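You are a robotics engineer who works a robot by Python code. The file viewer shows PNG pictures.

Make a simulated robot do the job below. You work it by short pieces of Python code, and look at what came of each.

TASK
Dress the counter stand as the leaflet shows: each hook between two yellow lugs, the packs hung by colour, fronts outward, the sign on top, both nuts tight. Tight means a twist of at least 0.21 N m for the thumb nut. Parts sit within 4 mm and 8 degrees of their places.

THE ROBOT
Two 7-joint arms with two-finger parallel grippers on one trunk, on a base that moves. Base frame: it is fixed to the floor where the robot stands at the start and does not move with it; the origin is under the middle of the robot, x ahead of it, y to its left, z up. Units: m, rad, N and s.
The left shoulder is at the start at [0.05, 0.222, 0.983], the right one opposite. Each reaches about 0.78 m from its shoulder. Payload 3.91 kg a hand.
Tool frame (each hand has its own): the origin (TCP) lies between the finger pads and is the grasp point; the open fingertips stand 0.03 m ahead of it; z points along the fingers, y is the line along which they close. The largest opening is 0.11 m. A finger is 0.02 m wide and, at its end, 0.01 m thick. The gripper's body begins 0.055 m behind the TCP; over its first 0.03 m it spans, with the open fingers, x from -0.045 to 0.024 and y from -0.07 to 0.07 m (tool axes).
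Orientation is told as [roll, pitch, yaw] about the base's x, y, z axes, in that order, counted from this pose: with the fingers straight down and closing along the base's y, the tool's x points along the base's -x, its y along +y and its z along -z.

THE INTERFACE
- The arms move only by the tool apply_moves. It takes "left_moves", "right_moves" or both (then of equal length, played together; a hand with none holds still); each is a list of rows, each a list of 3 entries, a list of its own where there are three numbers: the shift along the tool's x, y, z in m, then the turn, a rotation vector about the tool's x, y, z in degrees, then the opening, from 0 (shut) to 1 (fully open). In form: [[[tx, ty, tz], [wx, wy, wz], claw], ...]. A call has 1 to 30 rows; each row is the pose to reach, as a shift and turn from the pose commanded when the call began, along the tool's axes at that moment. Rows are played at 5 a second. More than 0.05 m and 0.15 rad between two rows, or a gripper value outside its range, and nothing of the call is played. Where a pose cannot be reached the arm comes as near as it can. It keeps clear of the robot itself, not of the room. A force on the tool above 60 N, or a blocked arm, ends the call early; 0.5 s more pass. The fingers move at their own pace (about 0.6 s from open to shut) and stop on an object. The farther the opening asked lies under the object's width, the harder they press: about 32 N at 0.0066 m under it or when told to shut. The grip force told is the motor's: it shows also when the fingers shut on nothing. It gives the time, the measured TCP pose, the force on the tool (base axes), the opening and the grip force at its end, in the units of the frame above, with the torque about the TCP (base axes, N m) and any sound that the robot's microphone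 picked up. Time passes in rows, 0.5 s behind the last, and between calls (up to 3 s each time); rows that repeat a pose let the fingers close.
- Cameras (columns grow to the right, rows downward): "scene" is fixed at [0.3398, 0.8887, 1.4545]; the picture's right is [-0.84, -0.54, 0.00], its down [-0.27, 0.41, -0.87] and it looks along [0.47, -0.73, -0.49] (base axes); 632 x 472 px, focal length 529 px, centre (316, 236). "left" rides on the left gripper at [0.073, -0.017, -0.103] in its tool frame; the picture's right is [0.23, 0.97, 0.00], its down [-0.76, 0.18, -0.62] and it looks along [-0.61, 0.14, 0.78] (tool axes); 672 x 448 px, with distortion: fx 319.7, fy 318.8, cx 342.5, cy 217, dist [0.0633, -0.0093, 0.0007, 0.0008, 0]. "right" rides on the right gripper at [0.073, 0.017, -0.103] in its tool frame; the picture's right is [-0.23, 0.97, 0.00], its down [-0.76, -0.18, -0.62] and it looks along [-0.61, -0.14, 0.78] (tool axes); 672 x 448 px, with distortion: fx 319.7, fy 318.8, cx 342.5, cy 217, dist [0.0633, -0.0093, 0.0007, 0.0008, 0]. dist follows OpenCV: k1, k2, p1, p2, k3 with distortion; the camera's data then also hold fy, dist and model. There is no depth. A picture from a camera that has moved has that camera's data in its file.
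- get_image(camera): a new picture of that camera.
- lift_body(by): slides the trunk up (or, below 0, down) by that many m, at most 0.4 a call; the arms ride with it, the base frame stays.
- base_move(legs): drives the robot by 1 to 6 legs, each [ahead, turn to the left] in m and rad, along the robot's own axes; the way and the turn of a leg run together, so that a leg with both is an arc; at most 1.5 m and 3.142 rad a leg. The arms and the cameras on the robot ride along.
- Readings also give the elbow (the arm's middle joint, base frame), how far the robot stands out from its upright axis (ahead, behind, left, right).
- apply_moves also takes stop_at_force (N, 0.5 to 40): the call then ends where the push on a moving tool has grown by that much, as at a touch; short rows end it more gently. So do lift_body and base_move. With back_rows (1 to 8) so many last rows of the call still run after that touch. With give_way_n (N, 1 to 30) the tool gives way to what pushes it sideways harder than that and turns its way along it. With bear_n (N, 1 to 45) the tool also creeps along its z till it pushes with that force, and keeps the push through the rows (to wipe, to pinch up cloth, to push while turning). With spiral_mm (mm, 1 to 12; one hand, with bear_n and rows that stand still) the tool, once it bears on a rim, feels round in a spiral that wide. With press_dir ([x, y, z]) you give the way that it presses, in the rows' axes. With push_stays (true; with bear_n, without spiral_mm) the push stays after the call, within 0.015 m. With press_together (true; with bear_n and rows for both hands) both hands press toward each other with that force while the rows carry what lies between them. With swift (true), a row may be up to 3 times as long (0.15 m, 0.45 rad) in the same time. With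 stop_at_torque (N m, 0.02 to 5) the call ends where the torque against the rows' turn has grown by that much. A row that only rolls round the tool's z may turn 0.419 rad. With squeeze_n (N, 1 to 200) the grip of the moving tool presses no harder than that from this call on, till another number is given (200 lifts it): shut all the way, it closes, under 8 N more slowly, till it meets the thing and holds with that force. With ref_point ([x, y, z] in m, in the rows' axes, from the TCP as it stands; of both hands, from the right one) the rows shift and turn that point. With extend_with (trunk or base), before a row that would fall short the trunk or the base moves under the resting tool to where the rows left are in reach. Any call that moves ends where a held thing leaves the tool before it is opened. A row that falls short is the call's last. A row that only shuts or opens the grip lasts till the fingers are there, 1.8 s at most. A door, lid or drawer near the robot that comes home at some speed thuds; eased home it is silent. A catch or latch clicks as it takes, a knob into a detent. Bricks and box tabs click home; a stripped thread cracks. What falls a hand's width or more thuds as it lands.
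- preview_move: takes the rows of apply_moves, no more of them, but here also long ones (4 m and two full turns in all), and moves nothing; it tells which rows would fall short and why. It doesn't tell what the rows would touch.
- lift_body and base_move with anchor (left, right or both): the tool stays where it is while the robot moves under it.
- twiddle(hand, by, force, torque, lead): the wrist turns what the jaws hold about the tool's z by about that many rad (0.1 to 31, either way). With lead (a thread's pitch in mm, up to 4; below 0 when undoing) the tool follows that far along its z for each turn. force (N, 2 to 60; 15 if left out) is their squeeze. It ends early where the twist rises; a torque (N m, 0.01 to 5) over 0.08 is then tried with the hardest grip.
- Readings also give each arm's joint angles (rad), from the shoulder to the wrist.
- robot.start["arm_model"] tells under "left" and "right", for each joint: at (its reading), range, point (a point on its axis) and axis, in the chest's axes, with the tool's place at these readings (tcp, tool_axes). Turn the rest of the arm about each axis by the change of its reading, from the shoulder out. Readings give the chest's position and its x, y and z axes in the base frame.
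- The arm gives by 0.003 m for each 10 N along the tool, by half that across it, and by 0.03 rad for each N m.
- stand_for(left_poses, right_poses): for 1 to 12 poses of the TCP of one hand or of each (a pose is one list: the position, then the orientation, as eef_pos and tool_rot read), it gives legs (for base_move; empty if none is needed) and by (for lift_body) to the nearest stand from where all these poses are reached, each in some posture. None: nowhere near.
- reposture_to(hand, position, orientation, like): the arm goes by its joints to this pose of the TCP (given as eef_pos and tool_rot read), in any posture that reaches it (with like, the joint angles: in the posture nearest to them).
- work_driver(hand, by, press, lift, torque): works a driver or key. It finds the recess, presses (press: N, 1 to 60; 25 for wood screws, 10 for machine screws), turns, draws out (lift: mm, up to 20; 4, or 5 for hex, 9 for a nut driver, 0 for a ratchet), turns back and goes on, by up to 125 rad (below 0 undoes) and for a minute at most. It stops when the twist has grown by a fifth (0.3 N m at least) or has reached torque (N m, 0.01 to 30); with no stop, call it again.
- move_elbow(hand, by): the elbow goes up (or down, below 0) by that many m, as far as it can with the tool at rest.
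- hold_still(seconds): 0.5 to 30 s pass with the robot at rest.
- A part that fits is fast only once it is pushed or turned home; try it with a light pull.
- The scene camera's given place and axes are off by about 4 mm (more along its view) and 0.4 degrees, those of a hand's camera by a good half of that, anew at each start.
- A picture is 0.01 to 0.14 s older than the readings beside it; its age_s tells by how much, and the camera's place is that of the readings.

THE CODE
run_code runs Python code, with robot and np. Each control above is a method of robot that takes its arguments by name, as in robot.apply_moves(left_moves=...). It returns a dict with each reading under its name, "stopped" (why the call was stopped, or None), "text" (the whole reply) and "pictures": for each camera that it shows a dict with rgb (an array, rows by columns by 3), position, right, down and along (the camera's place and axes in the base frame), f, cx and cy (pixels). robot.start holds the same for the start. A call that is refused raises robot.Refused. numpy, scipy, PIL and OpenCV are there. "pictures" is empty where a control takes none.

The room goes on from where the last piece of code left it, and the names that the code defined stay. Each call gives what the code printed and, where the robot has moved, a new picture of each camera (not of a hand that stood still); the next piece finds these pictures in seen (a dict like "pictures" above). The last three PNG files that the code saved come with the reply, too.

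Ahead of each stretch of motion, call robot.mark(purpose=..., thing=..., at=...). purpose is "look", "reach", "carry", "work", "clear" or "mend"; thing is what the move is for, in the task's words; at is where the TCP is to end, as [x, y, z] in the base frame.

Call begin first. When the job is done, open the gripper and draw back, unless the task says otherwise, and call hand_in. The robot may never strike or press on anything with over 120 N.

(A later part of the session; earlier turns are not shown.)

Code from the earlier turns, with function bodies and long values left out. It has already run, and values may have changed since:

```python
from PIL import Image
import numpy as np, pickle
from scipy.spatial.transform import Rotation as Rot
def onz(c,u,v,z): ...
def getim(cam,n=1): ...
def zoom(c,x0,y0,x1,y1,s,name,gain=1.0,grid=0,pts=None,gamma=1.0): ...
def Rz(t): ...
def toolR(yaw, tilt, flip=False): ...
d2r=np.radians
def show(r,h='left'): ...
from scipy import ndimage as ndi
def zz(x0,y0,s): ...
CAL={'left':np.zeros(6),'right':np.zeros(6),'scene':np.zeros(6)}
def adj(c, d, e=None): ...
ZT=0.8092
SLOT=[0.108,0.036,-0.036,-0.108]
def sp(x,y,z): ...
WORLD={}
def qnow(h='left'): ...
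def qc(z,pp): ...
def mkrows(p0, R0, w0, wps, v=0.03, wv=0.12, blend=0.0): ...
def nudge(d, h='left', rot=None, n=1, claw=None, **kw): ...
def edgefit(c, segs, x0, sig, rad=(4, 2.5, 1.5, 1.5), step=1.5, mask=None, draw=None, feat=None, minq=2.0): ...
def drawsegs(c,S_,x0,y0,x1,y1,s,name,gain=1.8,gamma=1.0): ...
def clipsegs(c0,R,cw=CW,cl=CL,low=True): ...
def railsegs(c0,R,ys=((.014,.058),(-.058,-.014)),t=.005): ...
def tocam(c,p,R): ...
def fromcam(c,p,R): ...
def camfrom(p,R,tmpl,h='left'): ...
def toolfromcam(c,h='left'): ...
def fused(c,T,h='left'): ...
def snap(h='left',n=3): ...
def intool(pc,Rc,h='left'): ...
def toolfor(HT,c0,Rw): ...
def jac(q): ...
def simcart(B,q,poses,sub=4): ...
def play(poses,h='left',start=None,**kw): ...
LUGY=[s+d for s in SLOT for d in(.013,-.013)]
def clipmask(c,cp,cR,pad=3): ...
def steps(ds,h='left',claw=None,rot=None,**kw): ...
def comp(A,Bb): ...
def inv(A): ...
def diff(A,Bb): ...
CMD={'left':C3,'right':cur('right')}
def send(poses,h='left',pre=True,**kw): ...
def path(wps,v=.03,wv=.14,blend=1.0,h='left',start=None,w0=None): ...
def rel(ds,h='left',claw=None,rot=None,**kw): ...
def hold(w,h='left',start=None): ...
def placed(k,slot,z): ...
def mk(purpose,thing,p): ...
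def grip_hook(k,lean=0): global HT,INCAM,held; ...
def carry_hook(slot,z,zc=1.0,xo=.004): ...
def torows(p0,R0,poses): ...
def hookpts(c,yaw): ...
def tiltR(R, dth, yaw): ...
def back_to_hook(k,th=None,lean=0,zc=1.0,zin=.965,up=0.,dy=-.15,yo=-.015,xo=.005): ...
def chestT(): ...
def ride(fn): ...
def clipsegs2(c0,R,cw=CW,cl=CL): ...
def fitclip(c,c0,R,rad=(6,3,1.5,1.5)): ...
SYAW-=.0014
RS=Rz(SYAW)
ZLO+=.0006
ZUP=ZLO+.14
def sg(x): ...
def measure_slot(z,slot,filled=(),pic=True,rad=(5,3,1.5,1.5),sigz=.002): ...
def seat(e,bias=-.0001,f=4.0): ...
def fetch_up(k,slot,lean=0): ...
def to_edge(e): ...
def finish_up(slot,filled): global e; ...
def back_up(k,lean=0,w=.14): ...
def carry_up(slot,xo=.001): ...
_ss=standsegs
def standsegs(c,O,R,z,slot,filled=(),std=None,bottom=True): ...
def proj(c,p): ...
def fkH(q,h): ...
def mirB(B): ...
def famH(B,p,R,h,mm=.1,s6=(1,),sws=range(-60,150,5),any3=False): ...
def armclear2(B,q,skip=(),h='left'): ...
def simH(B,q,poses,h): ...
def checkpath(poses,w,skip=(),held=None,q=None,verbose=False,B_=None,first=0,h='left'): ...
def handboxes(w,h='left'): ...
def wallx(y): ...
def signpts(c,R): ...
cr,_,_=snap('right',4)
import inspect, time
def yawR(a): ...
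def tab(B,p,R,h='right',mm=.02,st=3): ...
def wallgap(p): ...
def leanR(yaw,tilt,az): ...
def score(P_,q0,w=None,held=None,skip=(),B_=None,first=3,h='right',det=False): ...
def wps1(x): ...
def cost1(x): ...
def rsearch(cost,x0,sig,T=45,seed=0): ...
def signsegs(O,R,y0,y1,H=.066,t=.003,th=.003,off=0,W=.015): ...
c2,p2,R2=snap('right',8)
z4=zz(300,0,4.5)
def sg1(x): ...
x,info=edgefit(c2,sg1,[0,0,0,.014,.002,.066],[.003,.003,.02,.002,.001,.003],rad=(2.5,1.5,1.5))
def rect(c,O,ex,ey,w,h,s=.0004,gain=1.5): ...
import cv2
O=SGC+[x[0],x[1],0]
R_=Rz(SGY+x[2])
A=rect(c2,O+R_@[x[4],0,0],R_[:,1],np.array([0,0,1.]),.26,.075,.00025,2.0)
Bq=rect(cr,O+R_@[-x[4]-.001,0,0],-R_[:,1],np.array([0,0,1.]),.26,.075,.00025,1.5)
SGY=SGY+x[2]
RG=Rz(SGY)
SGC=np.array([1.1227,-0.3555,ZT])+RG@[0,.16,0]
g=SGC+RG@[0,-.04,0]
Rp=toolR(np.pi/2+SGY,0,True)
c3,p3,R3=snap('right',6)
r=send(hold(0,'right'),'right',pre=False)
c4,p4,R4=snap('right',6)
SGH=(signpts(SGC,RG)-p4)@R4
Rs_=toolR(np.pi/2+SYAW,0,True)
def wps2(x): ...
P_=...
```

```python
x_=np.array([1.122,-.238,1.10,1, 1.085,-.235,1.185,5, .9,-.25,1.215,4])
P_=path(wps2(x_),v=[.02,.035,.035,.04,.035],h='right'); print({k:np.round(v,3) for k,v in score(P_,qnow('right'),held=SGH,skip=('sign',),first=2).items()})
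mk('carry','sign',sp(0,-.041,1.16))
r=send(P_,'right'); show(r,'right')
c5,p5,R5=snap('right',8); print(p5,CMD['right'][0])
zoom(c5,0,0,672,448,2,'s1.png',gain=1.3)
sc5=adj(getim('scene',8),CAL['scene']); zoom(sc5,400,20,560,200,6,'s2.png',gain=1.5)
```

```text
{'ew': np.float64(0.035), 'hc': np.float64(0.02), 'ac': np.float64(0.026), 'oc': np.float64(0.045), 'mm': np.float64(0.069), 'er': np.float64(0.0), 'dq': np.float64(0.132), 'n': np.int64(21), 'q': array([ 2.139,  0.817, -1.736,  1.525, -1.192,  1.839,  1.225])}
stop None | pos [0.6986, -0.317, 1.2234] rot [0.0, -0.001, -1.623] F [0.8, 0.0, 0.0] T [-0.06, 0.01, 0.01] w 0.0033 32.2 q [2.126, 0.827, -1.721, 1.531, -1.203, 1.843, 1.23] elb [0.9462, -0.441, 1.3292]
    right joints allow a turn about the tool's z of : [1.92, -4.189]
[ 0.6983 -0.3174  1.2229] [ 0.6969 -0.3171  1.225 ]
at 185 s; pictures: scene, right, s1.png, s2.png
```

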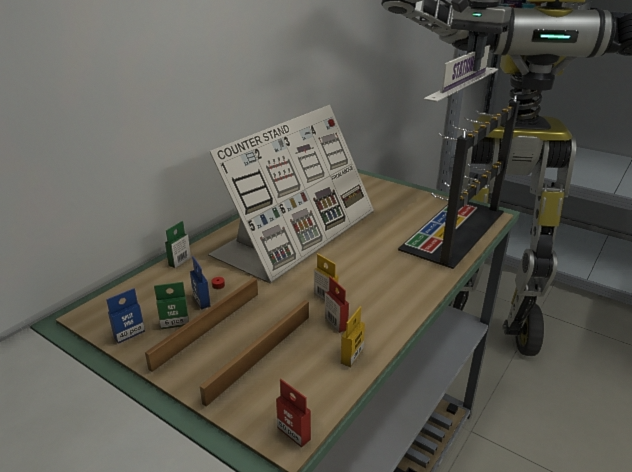

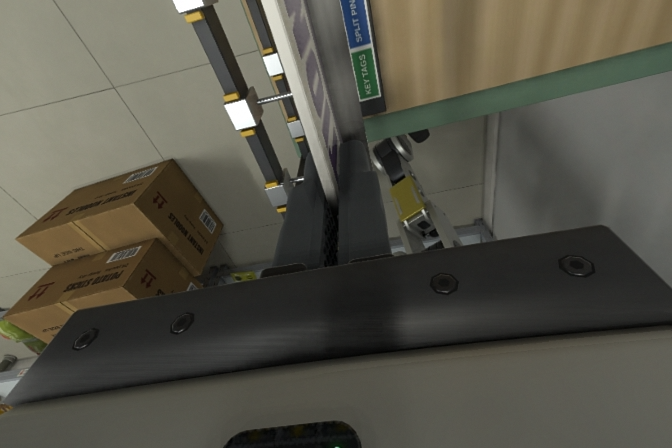

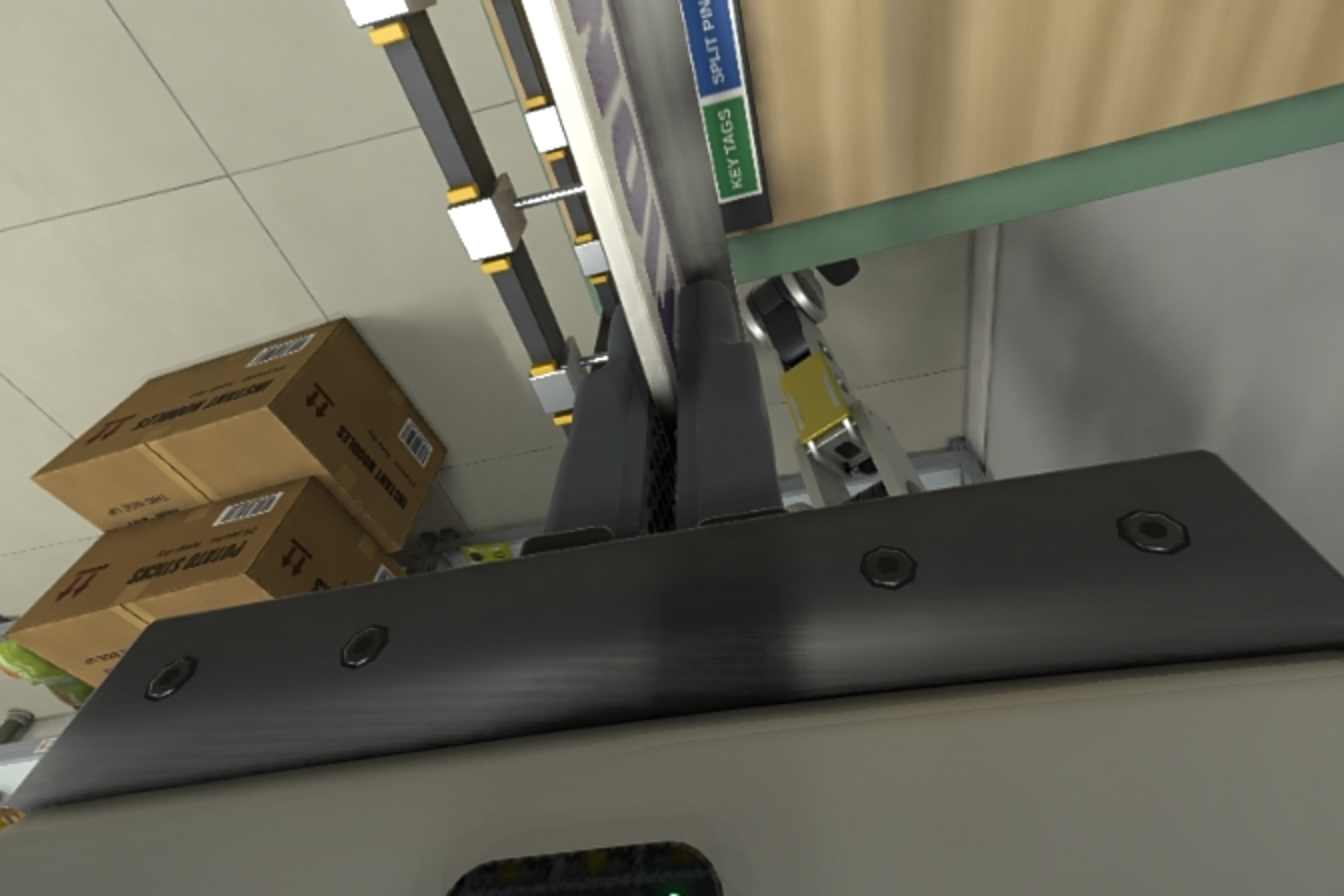

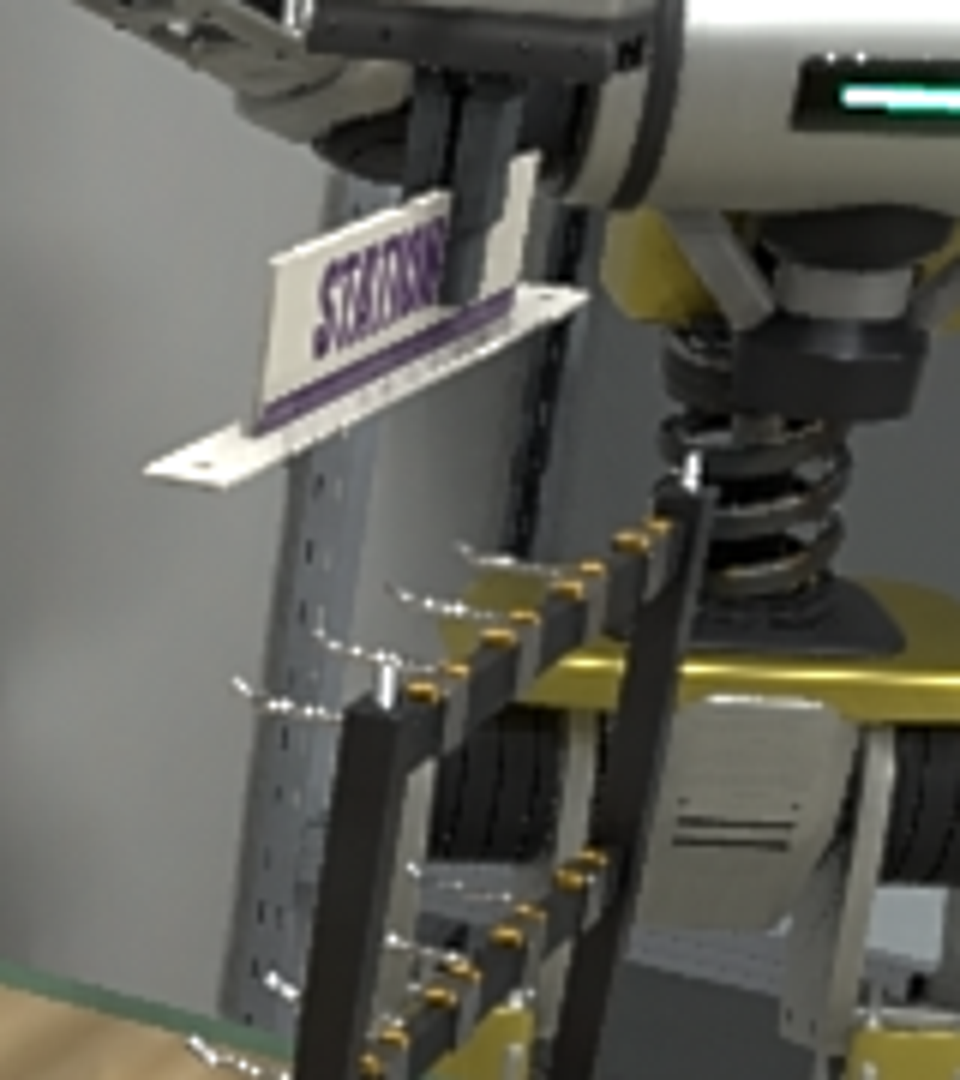

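```python
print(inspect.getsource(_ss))
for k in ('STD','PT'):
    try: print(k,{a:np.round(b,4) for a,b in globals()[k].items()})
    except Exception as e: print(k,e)
zoom(c5,160,0,330,230,6,'s1.png',gain=1.2)
zoom(c5,320,0,410,140,7,'s2.png',gain=1.4)
```

```text
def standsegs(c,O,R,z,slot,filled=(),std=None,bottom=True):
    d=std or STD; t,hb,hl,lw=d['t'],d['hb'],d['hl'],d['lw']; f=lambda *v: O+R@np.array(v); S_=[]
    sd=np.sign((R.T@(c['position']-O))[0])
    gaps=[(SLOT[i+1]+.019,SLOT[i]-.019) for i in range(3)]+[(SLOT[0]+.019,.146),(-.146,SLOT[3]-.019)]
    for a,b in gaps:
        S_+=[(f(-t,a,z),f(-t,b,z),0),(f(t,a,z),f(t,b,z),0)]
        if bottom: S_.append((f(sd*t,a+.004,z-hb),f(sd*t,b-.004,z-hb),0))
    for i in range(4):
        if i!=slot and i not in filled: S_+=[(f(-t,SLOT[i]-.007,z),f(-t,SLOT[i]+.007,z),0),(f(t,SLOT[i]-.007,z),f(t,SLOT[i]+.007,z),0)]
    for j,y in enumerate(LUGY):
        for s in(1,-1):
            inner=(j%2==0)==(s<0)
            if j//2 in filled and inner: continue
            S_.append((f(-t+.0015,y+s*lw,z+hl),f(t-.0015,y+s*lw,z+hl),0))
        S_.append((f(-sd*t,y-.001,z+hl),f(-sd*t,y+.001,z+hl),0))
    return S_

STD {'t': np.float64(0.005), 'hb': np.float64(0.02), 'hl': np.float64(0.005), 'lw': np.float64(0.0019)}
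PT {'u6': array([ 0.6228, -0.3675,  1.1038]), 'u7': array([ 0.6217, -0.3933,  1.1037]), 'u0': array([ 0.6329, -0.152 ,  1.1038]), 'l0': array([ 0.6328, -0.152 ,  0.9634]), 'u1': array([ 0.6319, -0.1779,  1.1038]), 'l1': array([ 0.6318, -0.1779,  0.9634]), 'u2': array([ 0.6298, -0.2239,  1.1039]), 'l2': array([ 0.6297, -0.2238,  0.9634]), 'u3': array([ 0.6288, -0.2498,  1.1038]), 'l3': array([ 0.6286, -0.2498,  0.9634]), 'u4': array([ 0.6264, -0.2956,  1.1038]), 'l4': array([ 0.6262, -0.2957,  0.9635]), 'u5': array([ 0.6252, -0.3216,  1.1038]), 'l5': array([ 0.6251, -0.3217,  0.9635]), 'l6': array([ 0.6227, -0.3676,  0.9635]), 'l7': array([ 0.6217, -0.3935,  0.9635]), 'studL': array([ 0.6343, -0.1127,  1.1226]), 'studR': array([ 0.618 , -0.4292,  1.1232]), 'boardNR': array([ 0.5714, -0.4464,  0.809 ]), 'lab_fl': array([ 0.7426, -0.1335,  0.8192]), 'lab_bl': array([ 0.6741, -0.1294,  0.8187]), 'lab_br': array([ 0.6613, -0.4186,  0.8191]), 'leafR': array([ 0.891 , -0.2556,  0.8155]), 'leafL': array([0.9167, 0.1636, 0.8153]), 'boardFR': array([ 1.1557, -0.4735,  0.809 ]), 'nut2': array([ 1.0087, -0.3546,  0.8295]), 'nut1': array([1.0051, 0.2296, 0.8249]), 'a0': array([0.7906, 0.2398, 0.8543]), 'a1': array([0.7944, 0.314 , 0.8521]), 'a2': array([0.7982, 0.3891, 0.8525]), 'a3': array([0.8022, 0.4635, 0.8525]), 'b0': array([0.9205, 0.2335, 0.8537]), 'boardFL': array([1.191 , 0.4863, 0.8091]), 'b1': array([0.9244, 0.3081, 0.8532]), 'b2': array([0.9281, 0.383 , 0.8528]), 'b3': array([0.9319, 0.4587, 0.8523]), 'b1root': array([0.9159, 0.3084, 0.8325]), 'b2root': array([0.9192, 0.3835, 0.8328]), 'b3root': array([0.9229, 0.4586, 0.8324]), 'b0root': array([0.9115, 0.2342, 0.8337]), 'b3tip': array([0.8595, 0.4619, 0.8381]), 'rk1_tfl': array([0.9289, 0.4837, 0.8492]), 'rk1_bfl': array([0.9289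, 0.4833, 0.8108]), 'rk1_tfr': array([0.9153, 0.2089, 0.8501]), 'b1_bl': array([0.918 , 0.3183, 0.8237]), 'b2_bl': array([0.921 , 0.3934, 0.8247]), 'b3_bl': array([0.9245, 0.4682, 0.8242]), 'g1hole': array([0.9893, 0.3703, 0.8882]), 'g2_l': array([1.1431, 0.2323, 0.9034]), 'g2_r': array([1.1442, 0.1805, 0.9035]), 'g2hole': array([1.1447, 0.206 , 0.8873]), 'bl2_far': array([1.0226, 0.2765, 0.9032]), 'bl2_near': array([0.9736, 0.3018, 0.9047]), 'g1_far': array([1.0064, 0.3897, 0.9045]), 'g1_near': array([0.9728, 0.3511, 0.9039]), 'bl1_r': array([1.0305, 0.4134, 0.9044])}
at 185 s; pictures: s1.png, s2.png
```

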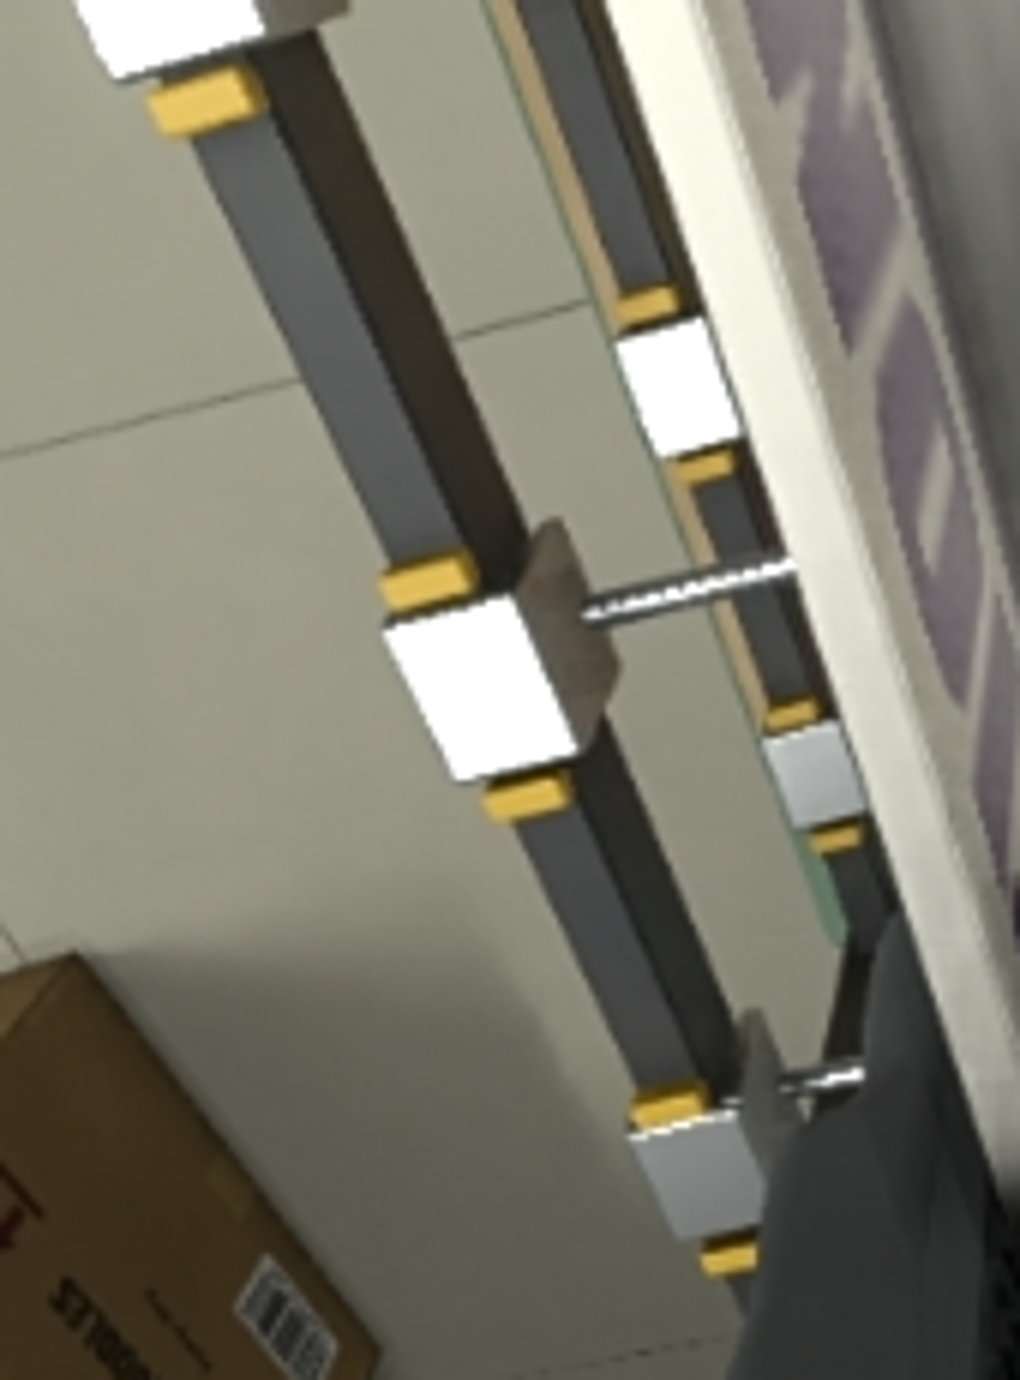

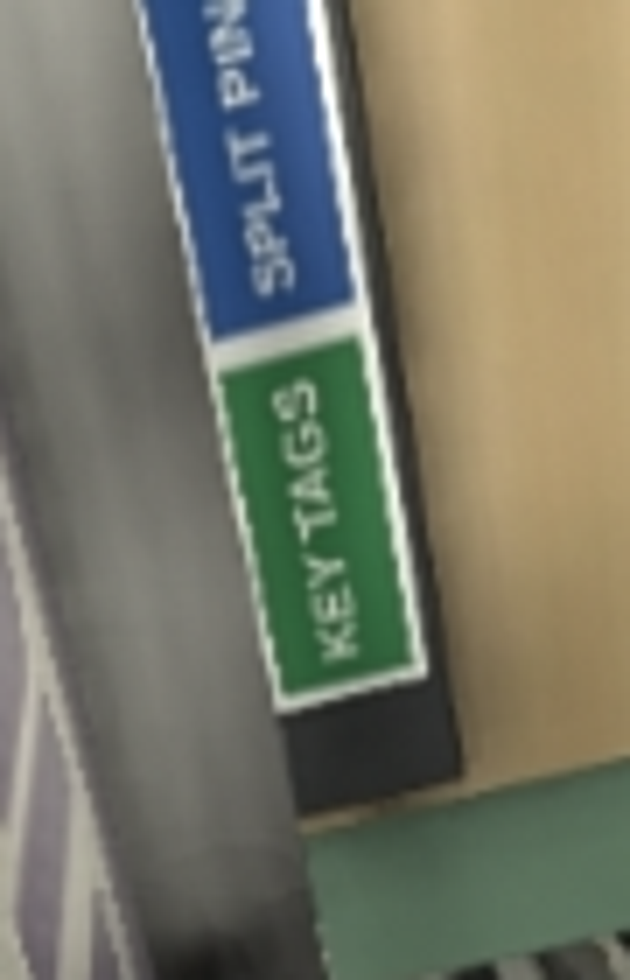

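```python
def stsegs(x,gaps=(1,2),lugs=(3,4,5,6,7),low=True,lab=True,front=True):
    R=Rot.from_rotvec(x[3:6]).as_matrix()@RS; O=sp(0,-.04,ZUP)+x[:3]; f=lambda a,b,z:O+R@[a,b+.04,z-ZUP]; t=.005; S_=[]
    for i in gaps:
        a,b=SLOT[i+1]+.024,SLOT[i]-.024
        S_+=[(f(-t,a,ZUP),f(-t,b,ZUP),0)]
        if front: S_+=[(f(t,a,ZUP),f(t,b,ZUP),0),(f(t,a+.006,ZUP-.02),f(t,b-.004,ZUP-.02),0)]
        if low: S_+=[(f(-t,a,ZLO),f(-t,b,ZLO),0)]
    for j in lugs:
        for z in ((ZUP,ZLO) if low and j>3 else (ZUP,)):
            S_+=[(f(-.0035,LUGY[j]-.0019,z+.0045),f(.003,LUGY[j]-.0019,z+.0045),0)]
    if lab: S_+=[(f(.115+x[6],-.165,ZT+.0085),f(.115+x[6],-.01,ZT+.0085),0),(f(.08,-.17+x[7],ZT+.0085),f(.112,-.17+x[7],ZT+.0085),0),(f(.1085+x[8],-.14,ZT+.009),f(.1085+x[8],-.01,ZT+.009),0),(f(.078,-.1445+x[9],ZT+.009),f(.105,-.1445+x[9],ZT+.009),0)]
    return S_
xs,info=edgefit(c5,stsegs,np.zeros(10),[.003]*3+[.004,.004,.01]+[.002]*4,rad=(3,1.5,1.2,1.2),step=1); print(np.round(xs,4),info)
drawsegs(c5,stsegs(xs),160,0,400,230,5,'s1.png',gain=1.2)
# the sign in the tool frame: origin at the strip's bottom middle; sign axes (x across, y along, z up)
RST=np.array([[0,1,0],[1,0,0],[0,0,-1.]]).T
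def sgpose(x,p,R): return p+R@(np.array([.0405,0,.0502])+x[:3]), R@Rot.from_rotvec(x[3:6]).as_matrix()@RST
def sg2(x,p,R):
    O,Q=sgpose(x,p,R); f=lambda a,b,z:O+Q@[a,b,z]; H=.0655; th=.0017+x[6]
    return [(f(-th,-.022,H),f(-th,.024,H),0),(f(th,-.022,H),f(th,.024,H),0),(f(.0141,-.06,.003),f(.0141,.02,.003),0),(f(th,-.02,.0125+x[7]),f(th,.02,.0125+x[7]),0)]
for c_,p_,R_ in((c4,p4,R4),(c5,p5,R5)):
    xg,info=edgefit(c_,lambda x:sg2(x,p_,R_),np.zeros(8),[.0001,.002,.0005,.004,.004,.01,.0004,.003],rad=(3,1.5,1.2,1.2),step=1); print(np.round(xg,4),info)
drawsegs(c5,sg2(xg,p5,R5),250,0,390,230,5,'s2.png',gain=1.2)
```

```text
[ 0.0003 -0.0003  0.0002 -0.0028  0.0018  0.0015 -0.0002  0.0009  0.0016  0.0002] {'n': 371, 'rms': 0.18, 'per': [(0, 45, 0.04), (2, 24, -0.03), (3, 30, -0.04), (4, 29, 0.08), (5, 6, -0.95), (6, 16, -0.07), (7, 18, 0.07), (8, 10, -0.01), (9, 9, -0.03), (10, 6, -0.13), (11, 8, 0.11), (12, 5, -0.05), (13, 5, -0.1), (14, 3, 0.81), (15, 7, -0.01), (16, 5, 0.06), (17, 54, -0.0), (18, 20, -0.03), (19, 54, 0.01), (20, 17, 0.0)]}
[-0.      0.      0.0001  0.006  -0.0003 -0.003   0.      0.0003] {'n': 237, 'rms': 0.16, 'per': [(0, 60, 0.02), (1, 60, -0.0), (2, 57, -0.03), (3, 60, -0.01)]}
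[0.     0.0005 0.     0.0015 0.006  0.0025 0.     0.0026] {'n': 226, 'rms': 0.33, 'per': [(0, 57, -0.03), (1, 60, 0.04), (2, 49, -0.24), (3, 60, 0.01)]}
at 185 s; pictures: s1.png, s2.png
```

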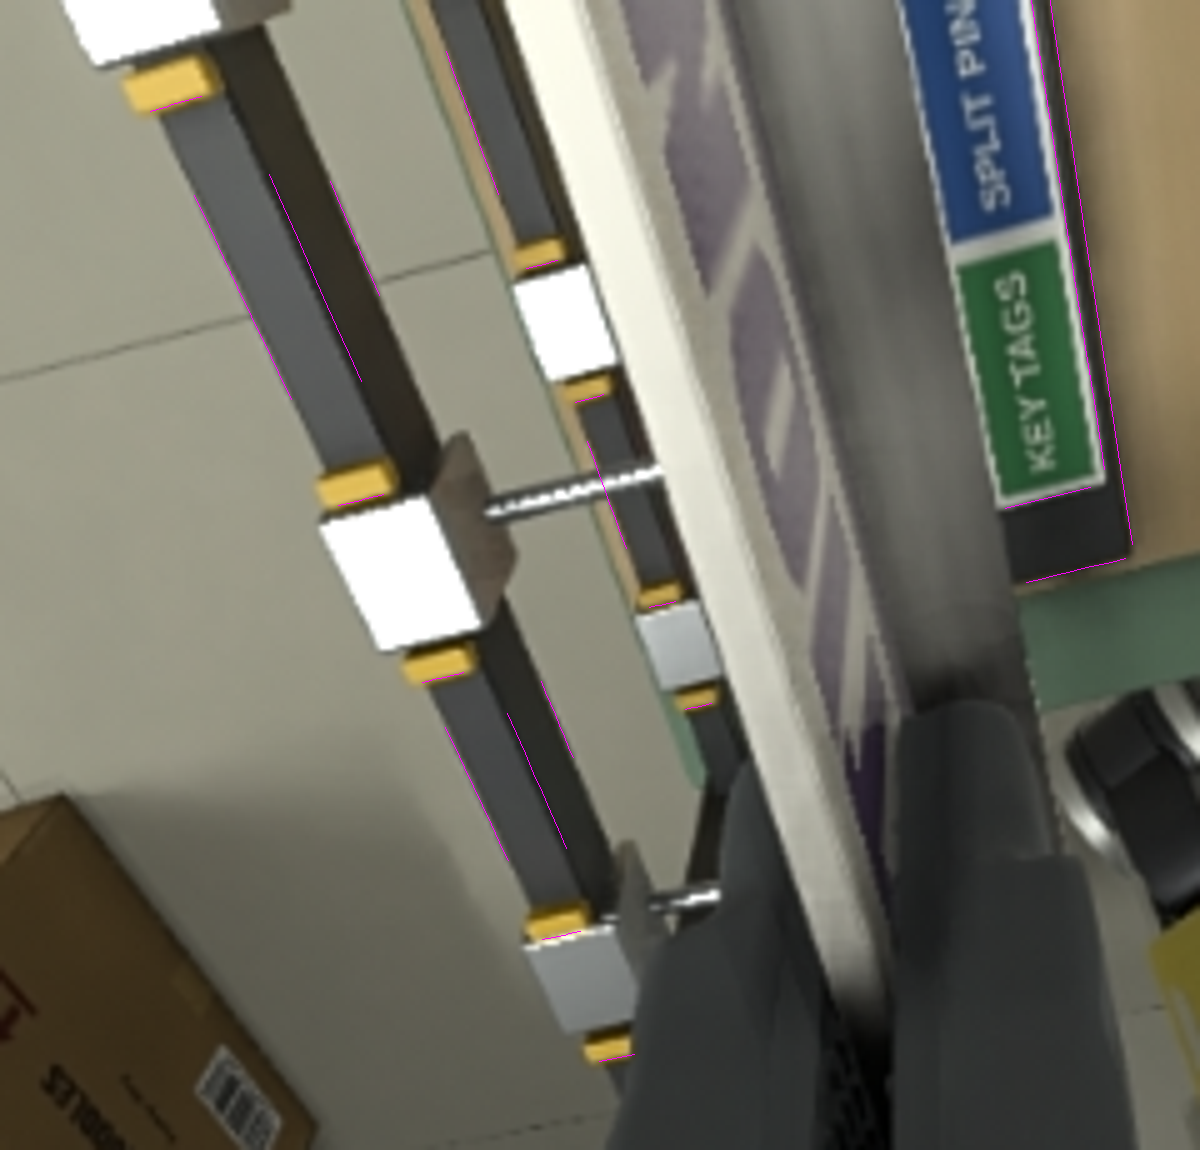

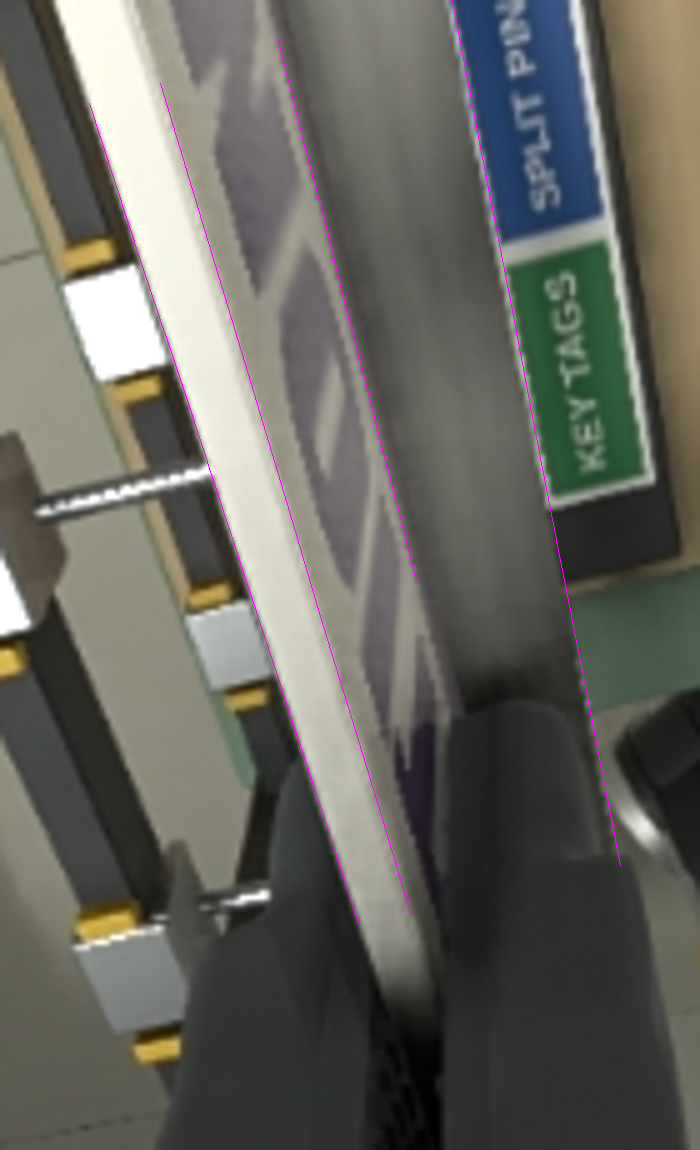

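```python
xg,info=edgefit(c4,lambda x:sg2(x,p4,R4),np.zeros(8),[.0001,.002,.0005,.004,.002,.01,.0004,.003],rad=(3,1.5,1.2,1.2),step=1); print(np.round(xg,4))
def letters(c,O,Q,y0=-.034,y1=.02,z0=.022,z1=.052,s=.0002):
    ys=np.arange(y0,y1,s); zs_=np.arange(z1,z0,-s); P=O+Q[:,0]*.0017+ys[None,:,None]*Q[:,1]+zs_[:,None,None]*Q[:,2]
    U=proj(c,P.reshape(-1,3)).reshape(len(zs_),len(ys),2).astype(np.float32)
    a=cv2.remap(np.asarray(c['rgb'],np.float32),U[...,0],U[...,1],cv2.INTER_CUBIC); return a
ims=[letters(c2,SGC,RG,z0=.01,z1=.062),letters(c3,SGC,RG,z0=.01,z1=.062),letters(c4,*sgpose(xg,p4,R4),z0=.01,z1=.062),letters(c5,*sgpose(xg,p5,R5),z0=.01,z1=.062)]
Image.fromarray(np.clip(np.hstack([a/np.percentile(a,80)*200 for a in ims]),0,255).astype(np.uint8)).save('s1.png')
def prof(a):
    g_=a[70:190,:,1].mean(0); g_=g_-ndi.gaussian_filter1d(g_,40); return g_/g_.std()
pr=[prof(a) for a in ims]
def shift(a,b):
    ss=np.arange(-15,15.1,.25); n=np.arange(30,len(a)-30); v=[np.corrcoef(a[n],np.interp(n+s,np.arange(len(b)),b))[0,1] for s in ss]; return ss[np.argmax(v)]*.2,round(max(v),2)
print([shift(pr[0],p) for p in pr[1:]],shift(pr[2],pr[3]))
O5,Q5=sgpose(xg,p5,R5)
hl=np.array([O5+Q5@[0,s*.16,.003] for s in(1,-1)]); st=np.array([sp(0,s*.16,1.121) for s in (1,-1)])
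cs=np.array([O5+Q5@[a*.0141,b*.175,.003] for a in(1,-1) for b in(1,-1)])
zoom(sc5,415,85,475,150,14,'s2.png',gain=1.5,pts=proj(sc5,np.vstack([hl,st,cs])))
zoom(sc5,475,55,535,115,14,'s3.png',gain=1.5,pts=proj(sc5,np.vstack([hl,st,cs])))
```

```text
[-0.      0.      0.0001  0.006  -0.0001 -0.0029  0.      0.0003]
[(np.float64(0.7000000000000001), np.float64(0.78)), (np.float64(0.15000000000000002), np.float64(0.8)), (np.float64(0.05), np.float64(0.76))] (np.float64(-0.1), np.float64(0.98))
at 185 s; pictures: s1.png, s2.png, s3.png
```

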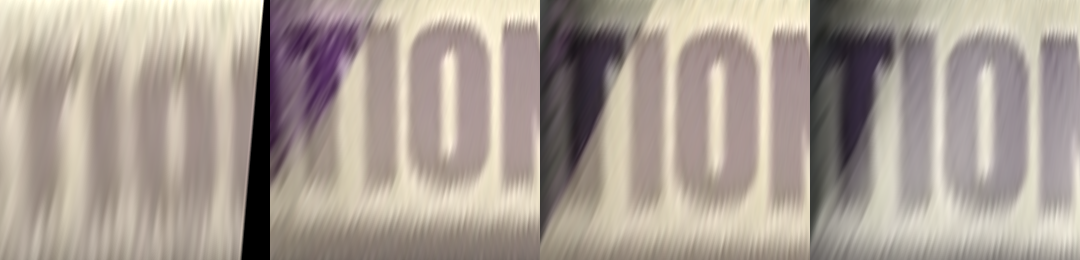

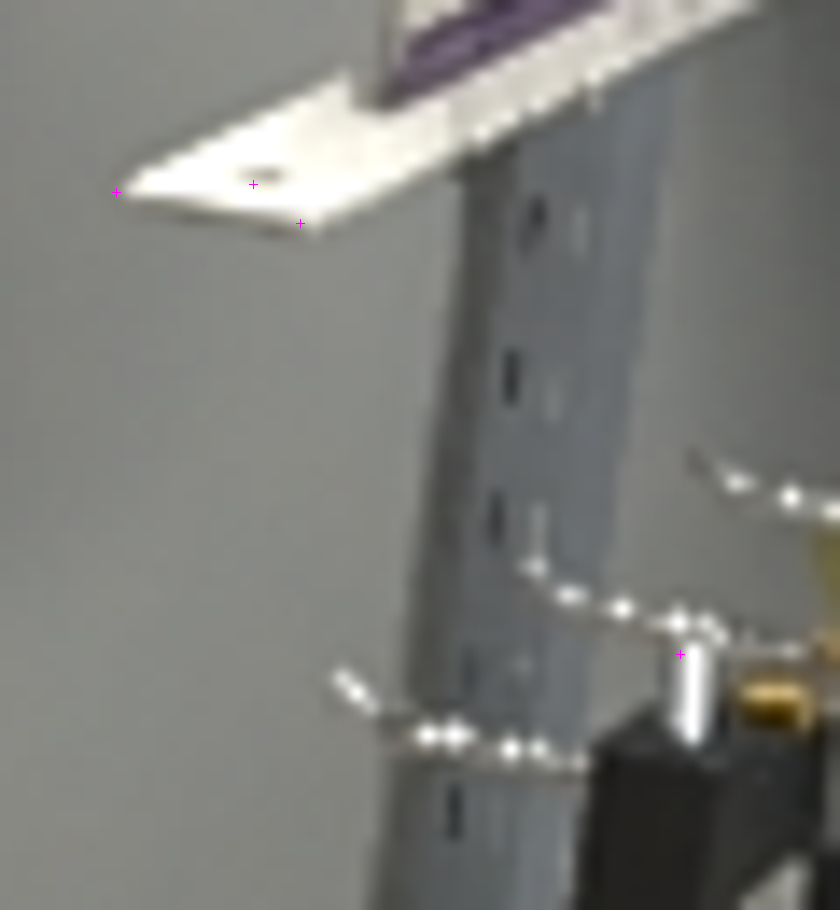

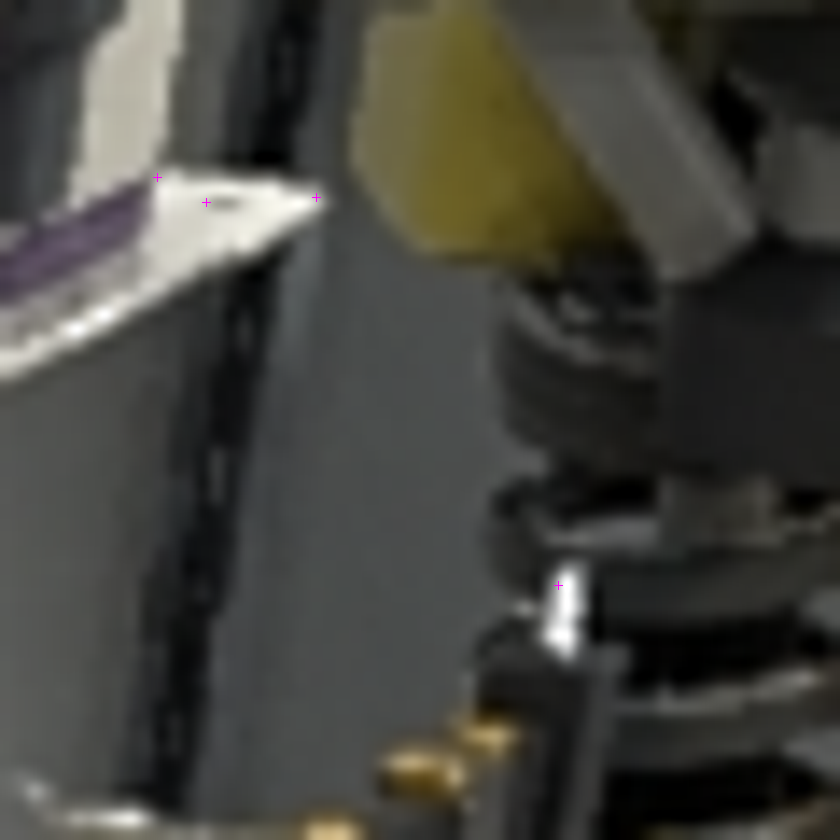

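```python
def lineoff(c,A,B_,r=3,n=40,sg=0):
    F=ndi.gaussian_filter(np.asarray(c['rgb'],float)**2.2,(0.6,0.6,0)); U=proj(c,A+np.linspace(0,1,n)[:,None]*(B_-A)); d=(U[-1]-U[0]); d/=np.linalg.norm(d); nr=np.array([d[1],-d[0]]); ss=np.arange(-r,r+.01,.1); o=[]
    for u in U:
        Q=u+ss[:,None]*nr; pr=ndi.map_coordinates(F.mean(2),[Q[:,1],Q[:,0]],order=1,mode='nearest'); gr=np.gradient(pr); gr=np.abs(gr) if sg==0 else sg*gr; w=np.clip(gr-.5*gr.max(),0,None); o.append((ss*w).sum()/w.sum())
    o=np.array(o); t=np.linspace(-1,1,n); k=np.polyfit(t,o,1); return np.round([k[1]-k[0],k[1]+k[0],np.std(o-np.polyval(k,t))],2),np.round(U[[0,-1]]).astype(int).tolist()
x0_=np.zeros(8)
for nm,c_,p_,R_ in(('c4',c4,p4,R4),('c5',c5,p5,R5)):
    O,Q=sgpose(x0_,p_,R_); f=lambda a,b,z:O+Q@[a,b,z]; H=.0655
    print(nm,'topL',lineoff(c_,f(-.0017,-.024,H),f(-.0017,.028,H)),'topR',lineoff(c_,f(.0017,-.024,H),f(.0017,.028,H)))
    print('   band',lineoff(c_,f(.0017,-.022,.014),f(.0017,.024,.014),r=2.5),'strip',lineoff(c_,f(.0141,-.06,.003),f(.0141,-.025,.003)),lineoff(c_,f(.0141,-.02,.003),f(.0141,.02,.003)))
    # finger edges as a check of the camera's mount
zoom(c4,255,0,345,90,10,'s1.png',gain=1.6); zoom(c5,255,0,345,90,10,'s2.png',gain=1.1)
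```

```text
c4 topL (array([-1.51, -1.78,  0.14]), [[321, 189], [257, -3]]) topR (array([-1.72, -0.6 ,  0.3 ]), [[331, 187], [272, -7]])
   band (array([-0.24, -0.04,  0.38]), [[333, 119], [300, -6]]) strip (array([ 0.1 , -0.33,  0.49]), [[373, 173], [361, 110]]) (array([-0.03, -0.07,  0.2 ]), [[358, 100], [338, -6]])
c5 topL (array([-1.7 , -2.12,  0.57]), [[321, 189], [257, -3]]) topR (array([-1.67, -1.42,  0.29]), [[331, 187], [272, -7]])
   band (array([-0.36, -0.59,  0.38]), [[333, 119], [300, -6]]) strip (array([-1.33,  0.27,  0.77]), [[373, 173], [361, 110]]) (array([-0.99, -1.02,  0.41]), [[358, 100], [338, -6]])
at 185 s; pictures: s1.png, s2.png
```

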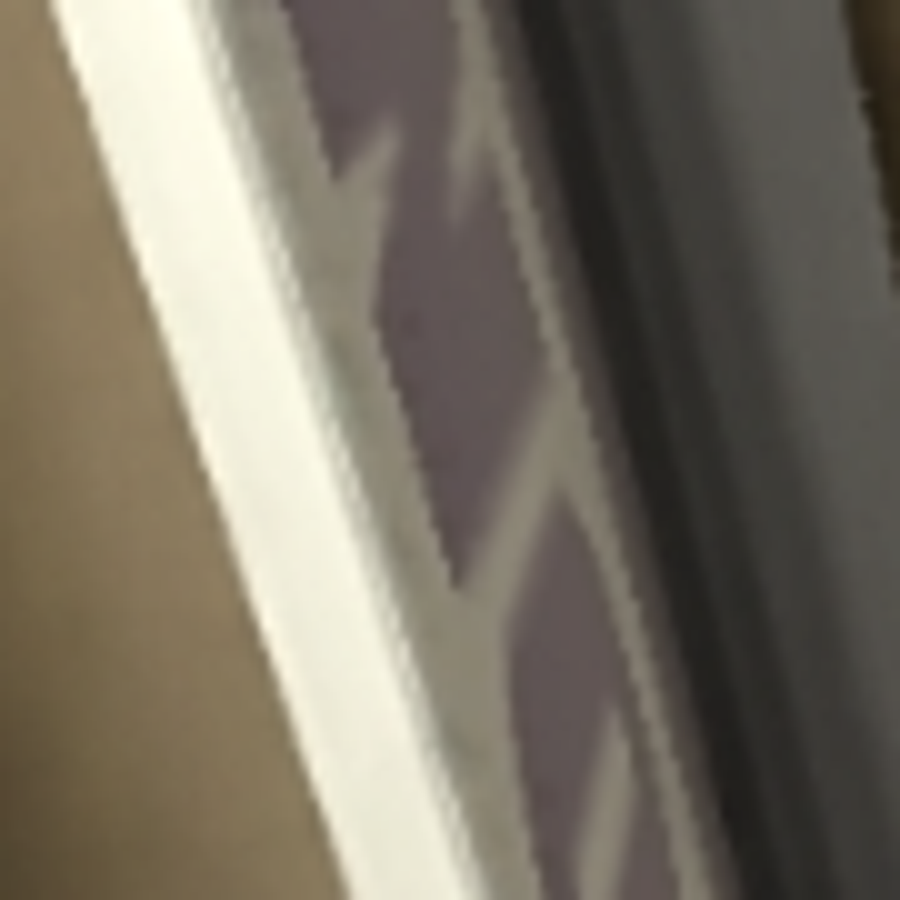

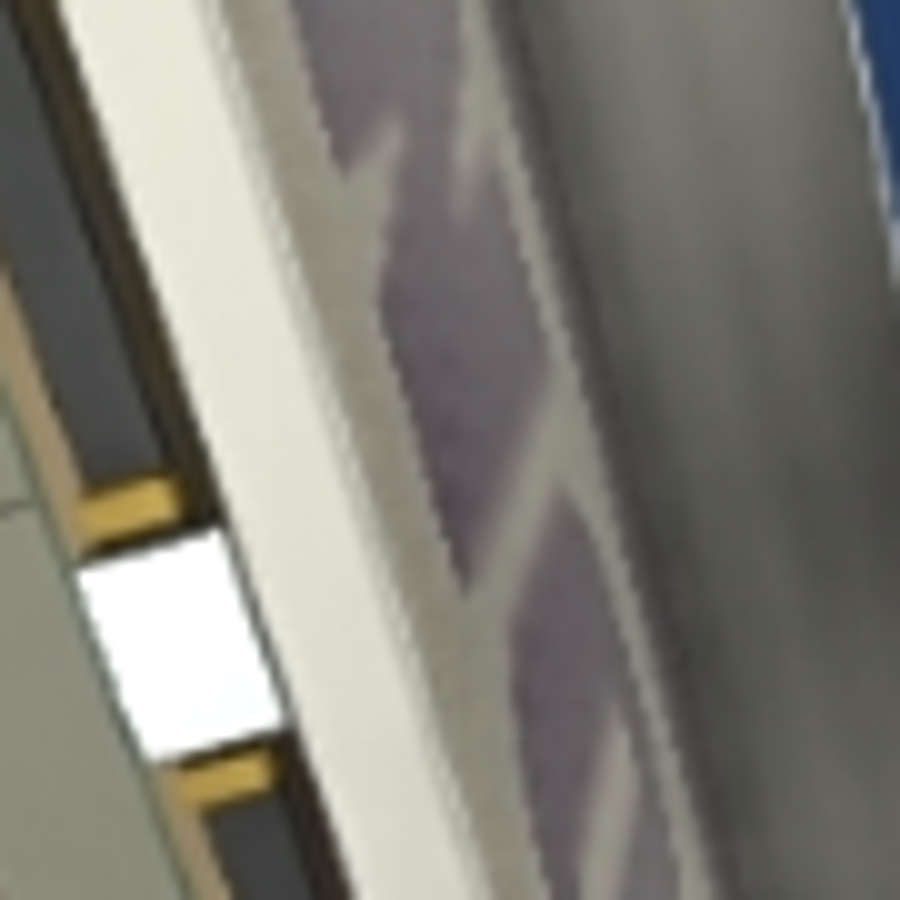

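```python
xg5=np.array([0,.00018,0,.006,0,.0005,0,.0003])
def yawof(Q): return np.arctan2(-Q[0,1],Q[1,1])
def signerr(xs,p,R):
    Rst=Rot.from_rotvec(xs[3:6]).as_matrix()@RS; Ost=sp(0,-.04,ZUP)+xs[:3]+Rst@[0,.04,0]
    O,Q=sgpose(xg5,p,R); e=Rst.T@(O-Ost); return e+[0,0,ZUP],yawof(Q)-yawof(Rst)
e,ey=signerr(xs,p5,R5); print(np.round(e,4),round(ey,4))
pc,Rc=CMD['right']; Rn=Rz(-ey)@Rc
O,_=sgpose(xg5,p5,R5)
tgt=pc+RS@[-e[0],-e[1],1.127-e[2]]+(np.eye(3)-Rz(-ey))@(O-p5); print(tgt)
P_=path([(tgt+RS@[.008,0,.014],Rn,0),(tgt,Rn,0)],v=[.022,.008],h='right',blend=.7); print([np.round(RS.T@(p-tgt),4).tolist() for p,_,_ in P_])
r=send(P_,'right'); show(r,'right')
c6,p6,R6=snap('right',8); print(p6,CMD['right'][0],signerr(xs,p6,R6))
zoom(c6,0,0,672,448,2,'s1.png',gain=1.3)
sc6=adj(getim('scene',8),CAL['scene']); zoom(sc6,440,70,540,160,10,'s2.png',gain=1.5)
```

```text
[ 0.0714 -0.0008  1.1727] -0.0078
[ 0.6259 -0.3129  1.1793]
[[0.054, -0.0006, 0.0371], [0.0369, -0.0004, 0.0285], [0.02, -0.0002, 0.0199], [0.0083, -0.0, 0.0124], [0.0035, -0.0, 0.0061], [-0.0, 0.0, 0.0]]
stop None | pos [0.6266, -0.3135, 1.1761] rot [-0.002, -0.003, -1.615] F [-1.0, 0.0, -1.3] T [-0.04, -0.02, 0.01] w 0.0033 32.2 q [2.032, 0.648, -1.766, 1.461, -1.216, 1.698, 1.295] elb [0.8914, -0.4228, 1.3255]
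    right joints allow a turn about the tool's z of : [1.745, -4.363]
[ 0.6264 -0.3147  1.176 ] [ 0.6259 -0.3129  1.1793] (array([-0.0009, -0.0013,  1.1256]), np.float64(1.3342109221992082e-05))
at 187 s; pictures: scene, right, s1.png, s2.png
```

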